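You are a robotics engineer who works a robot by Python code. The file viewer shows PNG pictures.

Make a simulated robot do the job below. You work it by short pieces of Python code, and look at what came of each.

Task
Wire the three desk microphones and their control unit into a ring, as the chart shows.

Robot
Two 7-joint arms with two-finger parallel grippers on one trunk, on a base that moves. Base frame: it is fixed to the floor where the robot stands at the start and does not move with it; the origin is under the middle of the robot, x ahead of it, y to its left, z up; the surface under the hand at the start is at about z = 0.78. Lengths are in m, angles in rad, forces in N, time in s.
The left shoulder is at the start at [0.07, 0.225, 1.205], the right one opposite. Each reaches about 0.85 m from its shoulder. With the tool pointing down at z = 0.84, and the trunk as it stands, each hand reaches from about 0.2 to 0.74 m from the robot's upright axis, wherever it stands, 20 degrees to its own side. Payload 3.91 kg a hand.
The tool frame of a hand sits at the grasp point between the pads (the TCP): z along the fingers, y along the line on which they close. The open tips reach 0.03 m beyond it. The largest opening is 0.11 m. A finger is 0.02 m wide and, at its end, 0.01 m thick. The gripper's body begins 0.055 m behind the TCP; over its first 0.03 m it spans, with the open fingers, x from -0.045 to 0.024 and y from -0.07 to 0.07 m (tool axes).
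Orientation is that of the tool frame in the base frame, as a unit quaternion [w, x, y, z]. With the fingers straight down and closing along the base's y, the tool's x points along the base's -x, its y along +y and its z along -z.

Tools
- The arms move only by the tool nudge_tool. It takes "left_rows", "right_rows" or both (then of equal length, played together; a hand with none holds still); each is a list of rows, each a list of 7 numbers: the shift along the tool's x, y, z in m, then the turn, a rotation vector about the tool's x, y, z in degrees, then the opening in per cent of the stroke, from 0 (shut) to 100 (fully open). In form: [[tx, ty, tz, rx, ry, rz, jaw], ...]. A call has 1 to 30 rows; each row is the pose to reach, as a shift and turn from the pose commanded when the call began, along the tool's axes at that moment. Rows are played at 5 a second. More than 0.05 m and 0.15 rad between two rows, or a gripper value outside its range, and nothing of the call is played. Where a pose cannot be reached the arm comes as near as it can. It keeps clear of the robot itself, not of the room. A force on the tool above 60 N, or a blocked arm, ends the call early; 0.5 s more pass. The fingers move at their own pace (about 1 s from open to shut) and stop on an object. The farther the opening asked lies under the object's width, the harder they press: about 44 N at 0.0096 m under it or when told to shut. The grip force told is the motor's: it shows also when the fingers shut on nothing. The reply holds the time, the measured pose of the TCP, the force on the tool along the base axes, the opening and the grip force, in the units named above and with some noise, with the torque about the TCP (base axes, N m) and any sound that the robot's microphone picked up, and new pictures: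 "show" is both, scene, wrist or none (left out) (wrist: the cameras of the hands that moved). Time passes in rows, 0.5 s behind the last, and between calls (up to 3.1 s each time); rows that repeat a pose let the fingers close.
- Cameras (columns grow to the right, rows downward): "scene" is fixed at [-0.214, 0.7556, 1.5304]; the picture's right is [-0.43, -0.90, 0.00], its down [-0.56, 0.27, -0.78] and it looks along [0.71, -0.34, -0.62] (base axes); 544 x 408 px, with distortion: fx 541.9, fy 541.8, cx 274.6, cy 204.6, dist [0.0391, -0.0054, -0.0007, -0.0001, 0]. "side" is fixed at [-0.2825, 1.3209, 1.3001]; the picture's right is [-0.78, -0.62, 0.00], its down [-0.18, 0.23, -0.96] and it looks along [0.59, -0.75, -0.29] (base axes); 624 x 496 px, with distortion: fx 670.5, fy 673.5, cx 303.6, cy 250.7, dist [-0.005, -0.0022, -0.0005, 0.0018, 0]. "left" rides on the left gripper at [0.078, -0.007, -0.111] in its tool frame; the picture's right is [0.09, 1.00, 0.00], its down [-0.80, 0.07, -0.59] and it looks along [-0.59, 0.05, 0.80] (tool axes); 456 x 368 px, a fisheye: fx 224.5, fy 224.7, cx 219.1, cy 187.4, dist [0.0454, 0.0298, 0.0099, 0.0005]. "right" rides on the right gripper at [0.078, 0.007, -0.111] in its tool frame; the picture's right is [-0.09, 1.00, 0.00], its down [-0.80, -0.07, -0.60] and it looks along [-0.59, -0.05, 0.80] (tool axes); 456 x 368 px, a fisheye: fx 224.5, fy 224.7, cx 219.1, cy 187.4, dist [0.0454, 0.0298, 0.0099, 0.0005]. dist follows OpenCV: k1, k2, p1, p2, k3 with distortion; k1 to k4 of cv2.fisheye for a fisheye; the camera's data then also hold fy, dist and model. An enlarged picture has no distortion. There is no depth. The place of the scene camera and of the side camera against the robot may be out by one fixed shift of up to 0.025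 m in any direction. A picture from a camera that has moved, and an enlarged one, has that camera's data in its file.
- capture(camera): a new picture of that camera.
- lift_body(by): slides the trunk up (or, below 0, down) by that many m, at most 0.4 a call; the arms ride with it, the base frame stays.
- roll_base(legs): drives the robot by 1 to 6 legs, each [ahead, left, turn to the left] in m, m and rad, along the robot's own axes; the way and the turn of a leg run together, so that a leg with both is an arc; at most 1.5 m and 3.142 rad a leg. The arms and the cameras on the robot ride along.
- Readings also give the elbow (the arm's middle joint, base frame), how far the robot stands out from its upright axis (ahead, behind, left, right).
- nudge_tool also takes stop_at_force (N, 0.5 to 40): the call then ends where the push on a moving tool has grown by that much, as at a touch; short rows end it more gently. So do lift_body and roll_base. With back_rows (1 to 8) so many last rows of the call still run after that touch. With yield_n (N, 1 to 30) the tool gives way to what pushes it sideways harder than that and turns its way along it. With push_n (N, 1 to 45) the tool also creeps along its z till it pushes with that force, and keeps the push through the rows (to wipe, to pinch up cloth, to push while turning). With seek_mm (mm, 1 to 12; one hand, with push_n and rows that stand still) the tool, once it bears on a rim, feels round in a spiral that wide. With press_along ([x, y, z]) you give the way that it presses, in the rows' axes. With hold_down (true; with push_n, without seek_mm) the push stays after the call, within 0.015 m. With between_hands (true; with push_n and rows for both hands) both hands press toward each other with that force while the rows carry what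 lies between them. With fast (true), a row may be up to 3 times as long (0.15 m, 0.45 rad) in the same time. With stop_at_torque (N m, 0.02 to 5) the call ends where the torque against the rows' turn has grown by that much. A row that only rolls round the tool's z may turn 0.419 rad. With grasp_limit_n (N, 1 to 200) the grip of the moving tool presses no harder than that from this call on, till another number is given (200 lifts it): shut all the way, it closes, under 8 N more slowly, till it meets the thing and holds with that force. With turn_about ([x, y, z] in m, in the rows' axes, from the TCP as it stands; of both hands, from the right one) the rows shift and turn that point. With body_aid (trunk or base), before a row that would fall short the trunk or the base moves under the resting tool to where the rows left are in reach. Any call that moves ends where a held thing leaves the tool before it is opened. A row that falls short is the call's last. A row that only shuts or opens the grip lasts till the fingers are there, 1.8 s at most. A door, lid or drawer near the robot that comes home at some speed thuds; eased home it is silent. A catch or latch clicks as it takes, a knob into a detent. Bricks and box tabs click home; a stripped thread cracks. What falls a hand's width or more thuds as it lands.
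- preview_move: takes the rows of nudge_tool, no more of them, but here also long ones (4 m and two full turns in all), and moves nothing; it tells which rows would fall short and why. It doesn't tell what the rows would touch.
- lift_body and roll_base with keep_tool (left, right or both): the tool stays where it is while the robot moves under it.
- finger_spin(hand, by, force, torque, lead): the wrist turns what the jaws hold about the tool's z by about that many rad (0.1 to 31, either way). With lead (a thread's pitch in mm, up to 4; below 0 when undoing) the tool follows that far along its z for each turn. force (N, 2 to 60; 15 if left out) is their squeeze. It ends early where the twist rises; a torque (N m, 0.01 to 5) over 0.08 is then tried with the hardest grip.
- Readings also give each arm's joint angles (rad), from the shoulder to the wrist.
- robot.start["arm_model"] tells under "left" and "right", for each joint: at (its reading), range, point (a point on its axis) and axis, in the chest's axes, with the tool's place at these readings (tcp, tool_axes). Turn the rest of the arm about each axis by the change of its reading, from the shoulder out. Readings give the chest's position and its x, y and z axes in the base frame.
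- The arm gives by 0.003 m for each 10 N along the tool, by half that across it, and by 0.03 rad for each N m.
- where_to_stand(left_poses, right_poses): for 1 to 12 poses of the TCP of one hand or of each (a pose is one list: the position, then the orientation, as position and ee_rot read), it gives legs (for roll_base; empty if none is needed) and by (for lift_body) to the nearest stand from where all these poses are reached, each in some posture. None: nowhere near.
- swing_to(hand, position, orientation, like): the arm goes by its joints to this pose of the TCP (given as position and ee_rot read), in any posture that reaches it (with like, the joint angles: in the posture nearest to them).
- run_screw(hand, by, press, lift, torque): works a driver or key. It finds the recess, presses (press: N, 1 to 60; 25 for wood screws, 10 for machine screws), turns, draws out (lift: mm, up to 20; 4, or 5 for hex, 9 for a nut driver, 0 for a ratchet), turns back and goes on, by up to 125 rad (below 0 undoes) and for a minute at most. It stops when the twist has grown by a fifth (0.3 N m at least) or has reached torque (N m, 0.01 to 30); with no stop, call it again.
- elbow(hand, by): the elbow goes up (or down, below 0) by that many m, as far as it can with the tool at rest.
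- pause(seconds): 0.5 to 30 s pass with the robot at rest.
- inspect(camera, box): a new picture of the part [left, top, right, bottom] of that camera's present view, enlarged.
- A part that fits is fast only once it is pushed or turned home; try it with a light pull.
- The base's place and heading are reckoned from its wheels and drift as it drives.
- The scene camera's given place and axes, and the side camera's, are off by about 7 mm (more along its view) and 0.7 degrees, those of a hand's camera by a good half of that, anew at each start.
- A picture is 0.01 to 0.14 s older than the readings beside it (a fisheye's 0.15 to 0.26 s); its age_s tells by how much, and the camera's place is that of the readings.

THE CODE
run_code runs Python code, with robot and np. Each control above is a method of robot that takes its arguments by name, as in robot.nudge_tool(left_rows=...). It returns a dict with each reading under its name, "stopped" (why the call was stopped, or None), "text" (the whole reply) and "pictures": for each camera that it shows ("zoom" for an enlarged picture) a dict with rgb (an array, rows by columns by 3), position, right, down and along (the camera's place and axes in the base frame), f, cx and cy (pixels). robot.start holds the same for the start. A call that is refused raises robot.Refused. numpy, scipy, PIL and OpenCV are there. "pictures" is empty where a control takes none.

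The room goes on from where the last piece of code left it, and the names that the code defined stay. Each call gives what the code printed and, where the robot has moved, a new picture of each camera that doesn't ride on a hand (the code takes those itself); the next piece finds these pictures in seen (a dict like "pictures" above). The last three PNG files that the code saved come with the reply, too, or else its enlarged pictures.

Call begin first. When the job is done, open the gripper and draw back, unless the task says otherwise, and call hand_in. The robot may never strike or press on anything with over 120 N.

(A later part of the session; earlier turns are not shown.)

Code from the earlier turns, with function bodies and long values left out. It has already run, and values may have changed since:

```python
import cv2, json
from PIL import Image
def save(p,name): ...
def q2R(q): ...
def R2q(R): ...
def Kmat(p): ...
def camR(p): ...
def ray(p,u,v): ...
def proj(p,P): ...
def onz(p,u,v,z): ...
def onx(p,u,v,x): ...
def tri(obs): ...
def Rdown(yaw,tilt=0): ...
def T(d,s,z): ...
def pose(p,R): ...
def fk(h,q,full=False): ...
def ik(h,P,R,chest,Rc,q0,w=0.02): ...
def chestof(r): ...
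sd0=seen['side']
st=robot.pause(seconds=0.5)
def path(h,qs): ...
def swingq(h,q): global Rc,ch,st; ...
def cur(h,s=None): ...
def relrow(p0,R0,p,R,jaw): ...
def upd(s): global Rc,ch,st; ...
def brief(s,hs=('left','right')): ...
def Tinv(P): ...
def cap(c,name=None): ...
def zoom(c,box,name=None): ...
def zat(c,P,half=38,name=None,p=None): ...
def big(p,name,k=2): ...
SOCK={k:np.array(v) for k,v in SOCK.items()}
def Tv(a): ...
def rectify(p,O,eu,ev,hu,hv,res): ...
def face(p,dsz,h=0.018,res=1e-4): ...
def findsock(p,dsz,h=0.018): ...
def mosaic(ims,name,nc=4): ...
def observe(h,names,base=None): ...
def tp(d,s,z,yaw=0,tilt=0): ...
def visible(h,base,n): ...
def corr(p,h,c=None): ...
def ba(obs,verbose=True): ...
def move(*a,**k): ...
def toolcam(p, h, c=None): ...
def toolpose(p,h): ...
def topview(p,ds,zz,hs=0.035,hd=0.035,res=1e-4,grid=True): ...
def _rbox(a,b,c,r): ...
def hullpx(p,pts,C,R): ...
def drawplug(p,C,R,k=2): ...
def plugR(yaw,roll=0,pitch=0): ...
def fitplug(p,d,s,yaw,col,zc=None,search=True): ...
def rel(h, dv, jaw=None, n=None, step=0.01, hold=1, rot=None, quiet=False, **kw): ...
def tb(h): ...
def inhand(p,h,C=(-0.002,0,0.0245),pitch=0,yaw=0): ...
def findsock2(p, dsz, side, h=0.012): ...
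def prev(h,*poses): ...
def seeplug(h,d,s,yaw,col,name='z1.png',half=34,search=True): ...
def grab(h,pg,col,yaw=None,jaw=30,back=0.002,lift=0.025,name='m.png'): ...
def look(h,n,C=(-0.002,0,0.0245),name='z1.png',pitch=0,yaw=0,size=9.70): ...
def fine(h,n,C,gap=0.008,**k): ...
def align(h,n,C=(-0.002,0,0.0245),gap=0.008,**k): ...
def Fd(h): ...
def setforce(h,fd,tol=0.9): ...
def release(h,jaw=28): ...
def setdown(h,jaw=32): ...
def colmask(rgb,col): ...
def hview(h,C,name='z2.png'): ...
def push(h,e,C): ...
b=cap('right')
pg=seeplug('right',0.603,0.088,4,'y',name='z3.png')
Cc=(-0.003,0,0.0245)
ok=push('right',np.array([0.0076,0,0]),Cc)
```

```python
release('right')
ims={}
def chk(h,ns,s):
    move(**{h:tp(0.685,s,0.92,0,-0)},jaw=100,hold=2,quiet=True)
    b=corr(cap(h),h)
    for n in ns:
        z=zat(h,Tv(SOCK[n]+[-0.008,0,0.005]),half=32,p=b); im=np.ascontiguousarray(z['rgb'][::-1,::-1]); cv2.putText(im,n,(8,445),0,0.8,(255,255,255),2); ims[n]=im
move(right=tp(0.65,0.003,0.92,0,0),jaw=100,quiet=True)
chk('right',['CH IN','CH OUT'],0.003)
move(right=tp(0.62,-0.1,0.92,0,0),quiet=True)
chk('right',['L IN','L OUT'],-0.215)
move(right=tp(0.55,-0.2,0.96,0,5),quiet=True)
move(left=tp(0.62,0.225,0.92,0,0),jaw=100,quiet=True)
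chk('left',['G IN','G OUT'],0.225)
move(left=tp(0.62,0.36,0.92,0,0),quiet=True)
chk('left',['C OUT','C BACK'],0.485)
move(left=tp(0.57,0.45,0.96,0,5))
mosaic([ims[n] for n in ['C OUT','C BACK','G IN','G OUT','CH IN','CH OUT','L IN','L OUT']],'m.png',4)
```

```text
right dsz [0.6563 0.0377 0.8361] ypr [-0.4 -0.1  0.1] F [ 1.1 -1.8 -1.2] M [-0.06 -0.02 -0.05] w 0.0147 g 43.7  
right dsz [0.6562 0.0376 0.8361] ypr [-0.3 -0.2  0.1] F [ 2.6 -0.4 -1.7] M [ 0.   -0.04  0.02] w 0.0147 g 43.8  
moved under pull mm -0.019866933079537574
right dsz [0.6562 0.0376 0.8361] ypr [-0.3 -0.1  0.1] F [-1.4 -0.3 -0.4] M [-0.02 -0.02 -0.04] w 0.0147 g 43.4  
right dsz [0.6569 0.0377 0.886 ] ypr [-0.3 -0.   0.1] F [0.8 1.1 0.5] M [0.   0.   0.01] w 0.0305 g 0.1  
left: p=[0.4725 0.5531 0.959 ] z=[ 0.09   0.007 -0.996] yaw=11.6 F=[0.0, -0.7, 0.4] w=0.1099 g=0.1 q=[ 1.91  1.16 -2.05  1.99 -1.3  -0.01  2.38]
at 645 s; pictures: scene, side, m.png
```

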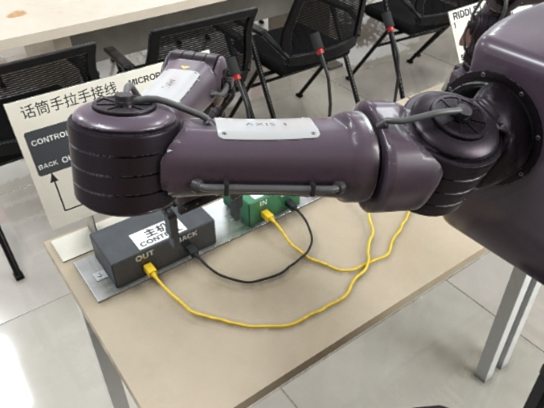

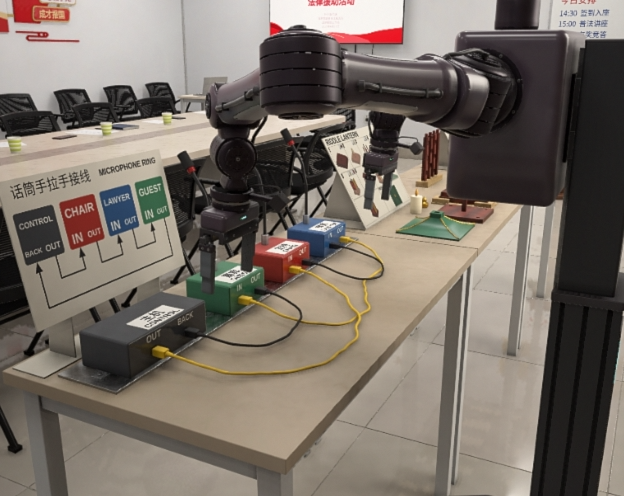

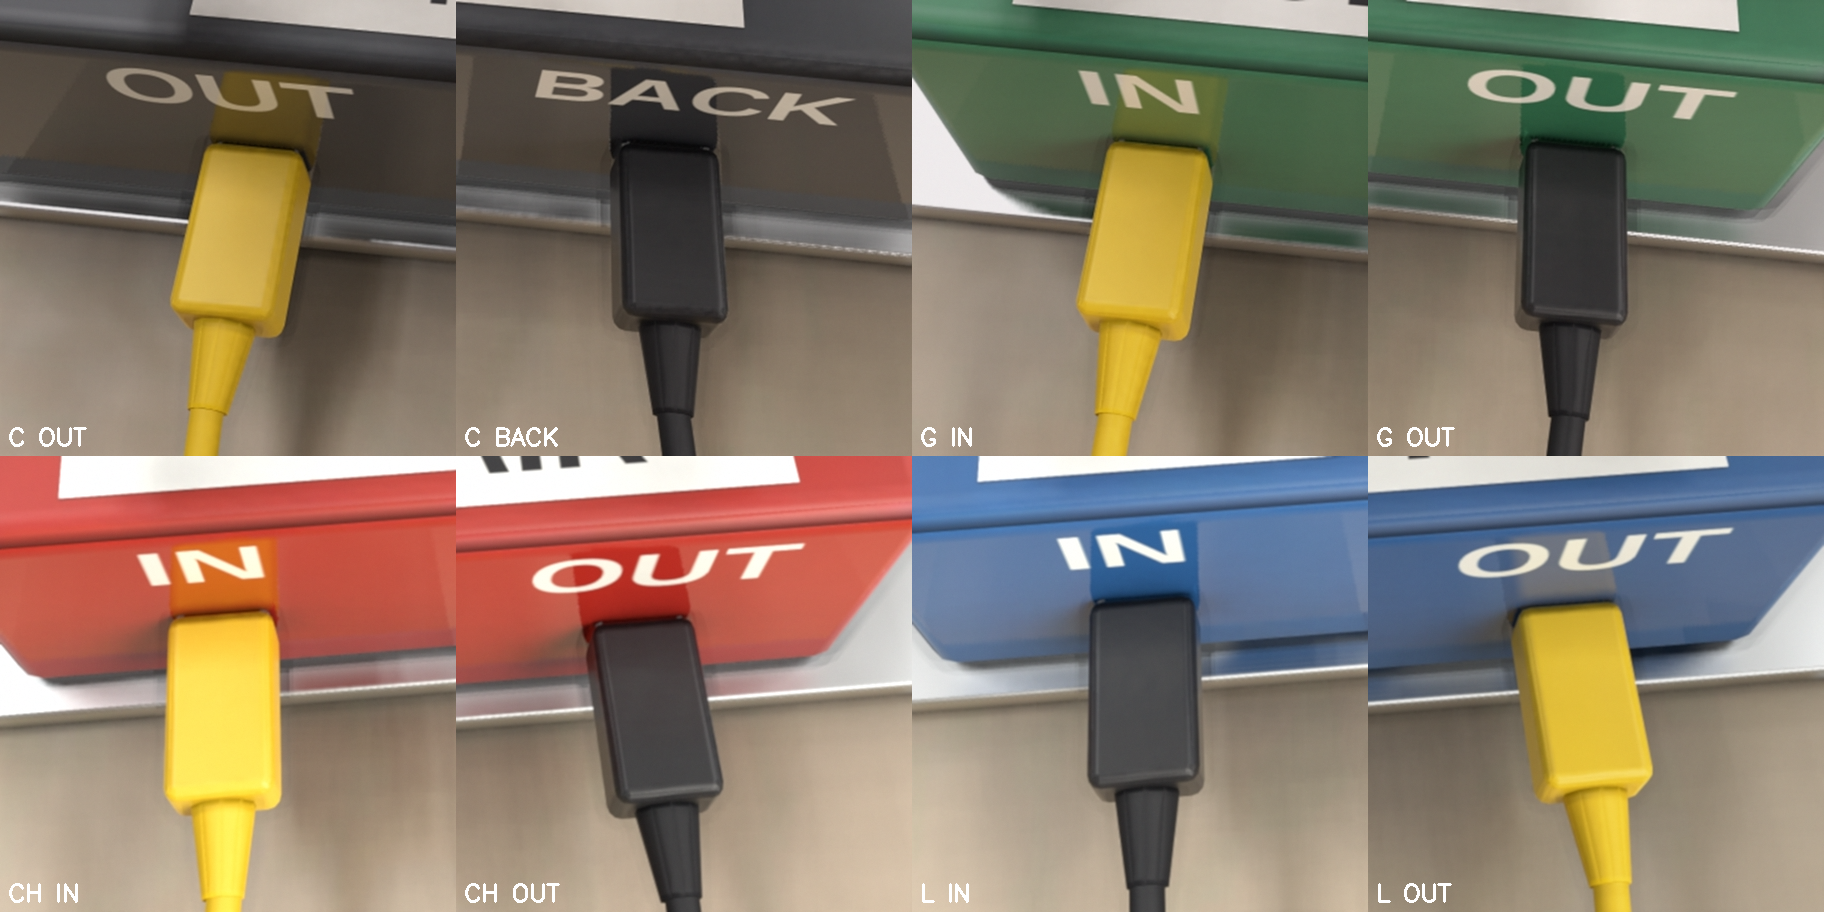

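```python
upd(robot.lift_body(by=0.19))
upd(robot.roll_base(legs=[[-0.12,0,0]])); brief(st)
upd(robot.pause(seconds=3)); brief(st)
s1=cap('side'); c1=cap('scene')
mosaic([sd0['rgb'],s1['rgb'],cv2.absdiff(sd0['rgb'],s1['rgb'])],'m.png',3)
z=zoom('side',[60,190,420,420]); big(z,'z1.png')
z=zoom('scene',[70,80,490,380]); big(z,'z2.png')
```

```text
left: p=[0.35   0.5282 1.151 ] z=[ 0.091  0.009 -0.996] yaw=11.6 F=[-1.1, 0.0, -0.4] w=0.1099 g=0.0 q=[ 1.91  1.16 -2.04  1.99 -1.31 -0.    2.38]
right: p=[ 0.455  -0.1093  1.1519] z=[ 0.09   0.023 -0.996] yaw=11.6 F=[0.1, 1.0, -0.2] w=0.1098 g=0.0 q=[ 1.9   1.31 -2.    2.03 -1.36 -0.03  2.27]
left: p=[0.3517 0.5279 1.1493] z=[ 0.087  0.009 -0.996] yaw=11.5 F=[-0.4, -0.3, -1.3] w=0.1099 g=0.1 q=[ 1.91  1.16 -2.04  1.99 -1.31 -0.    2.38]
right: p=[ 0.4577 -0.1096  1.151 ] z=[ 0.088  0.023 -0.996] yaw=11.6 F=[-0.1, -0.3, 0.2] w=0.1098 g=0.0 q=[ 1.9   1.32 -2.    2.04 -1.36 -0.03  2.27]
at 653 s; pictures: scene, side, m.png, z1.png, z2.png
```

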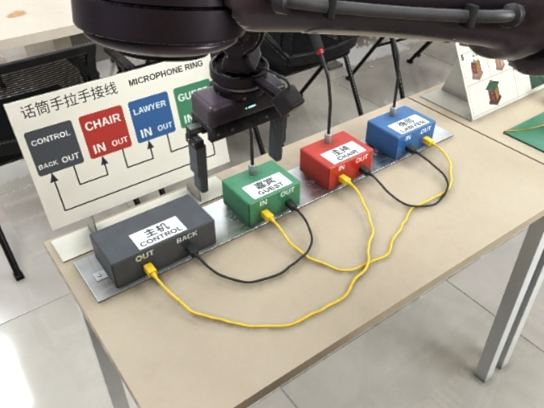

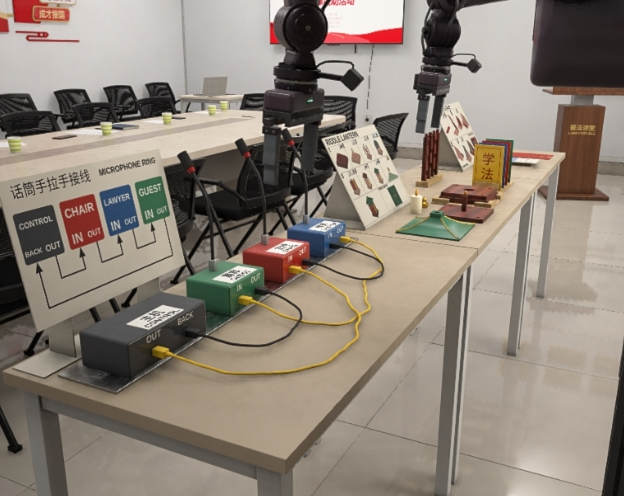

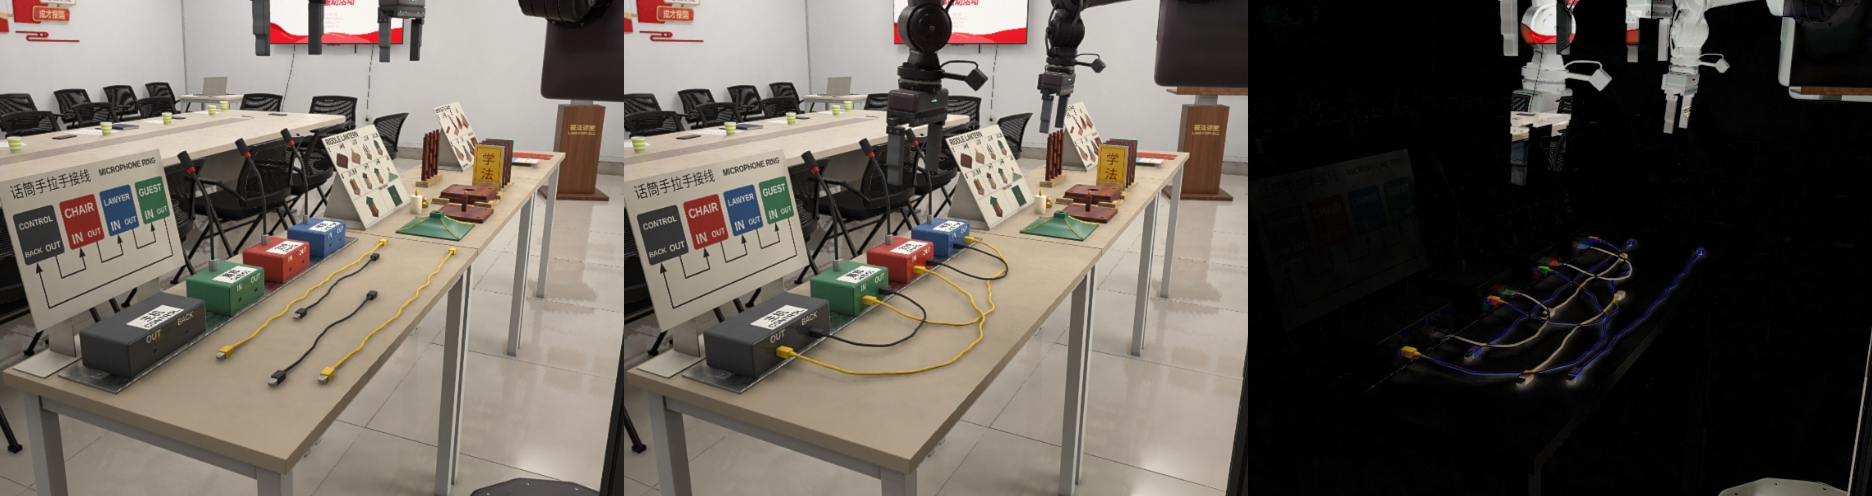

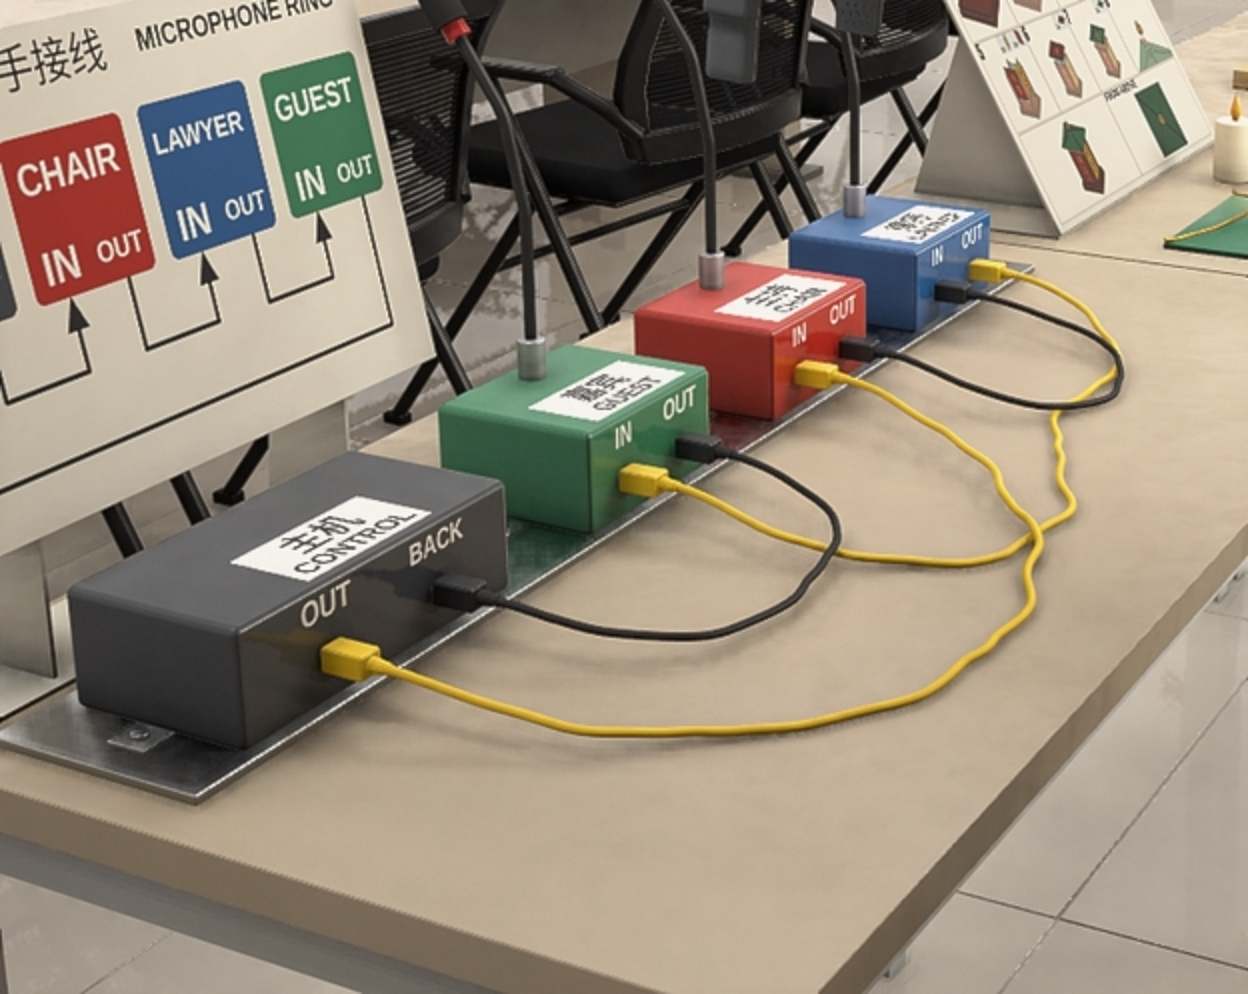

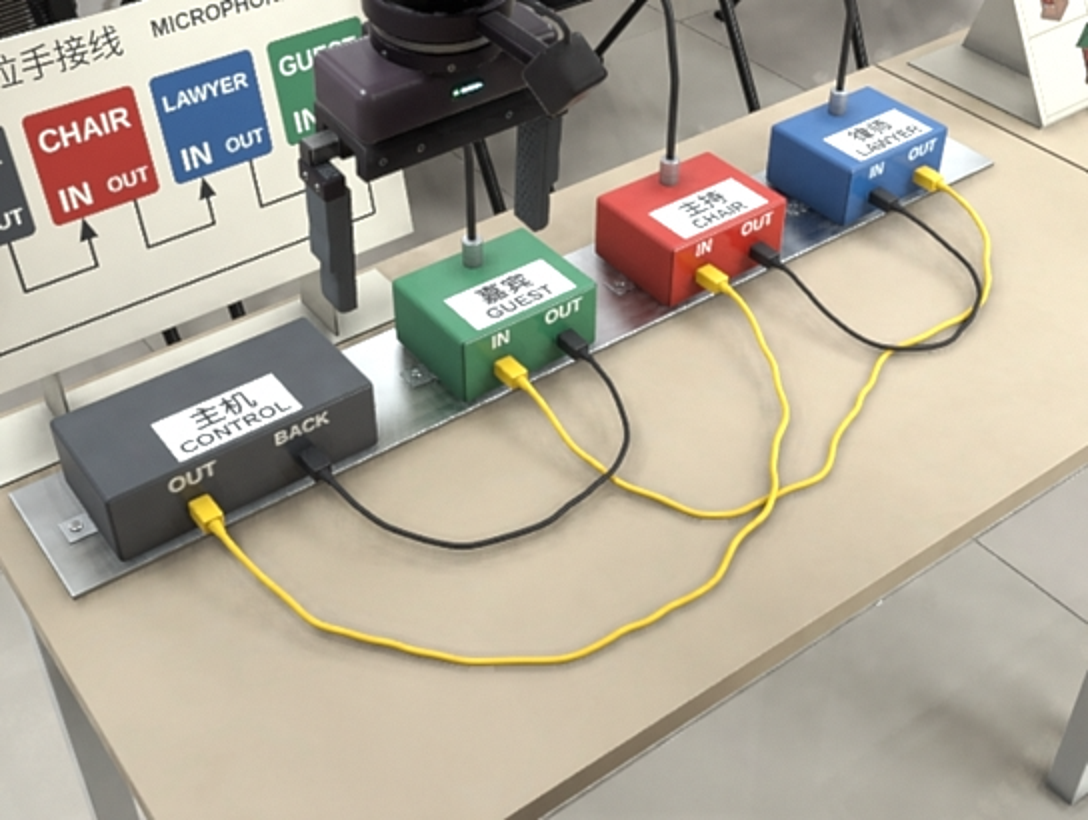

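Request:
hand_in()

```text
Handed in.
```

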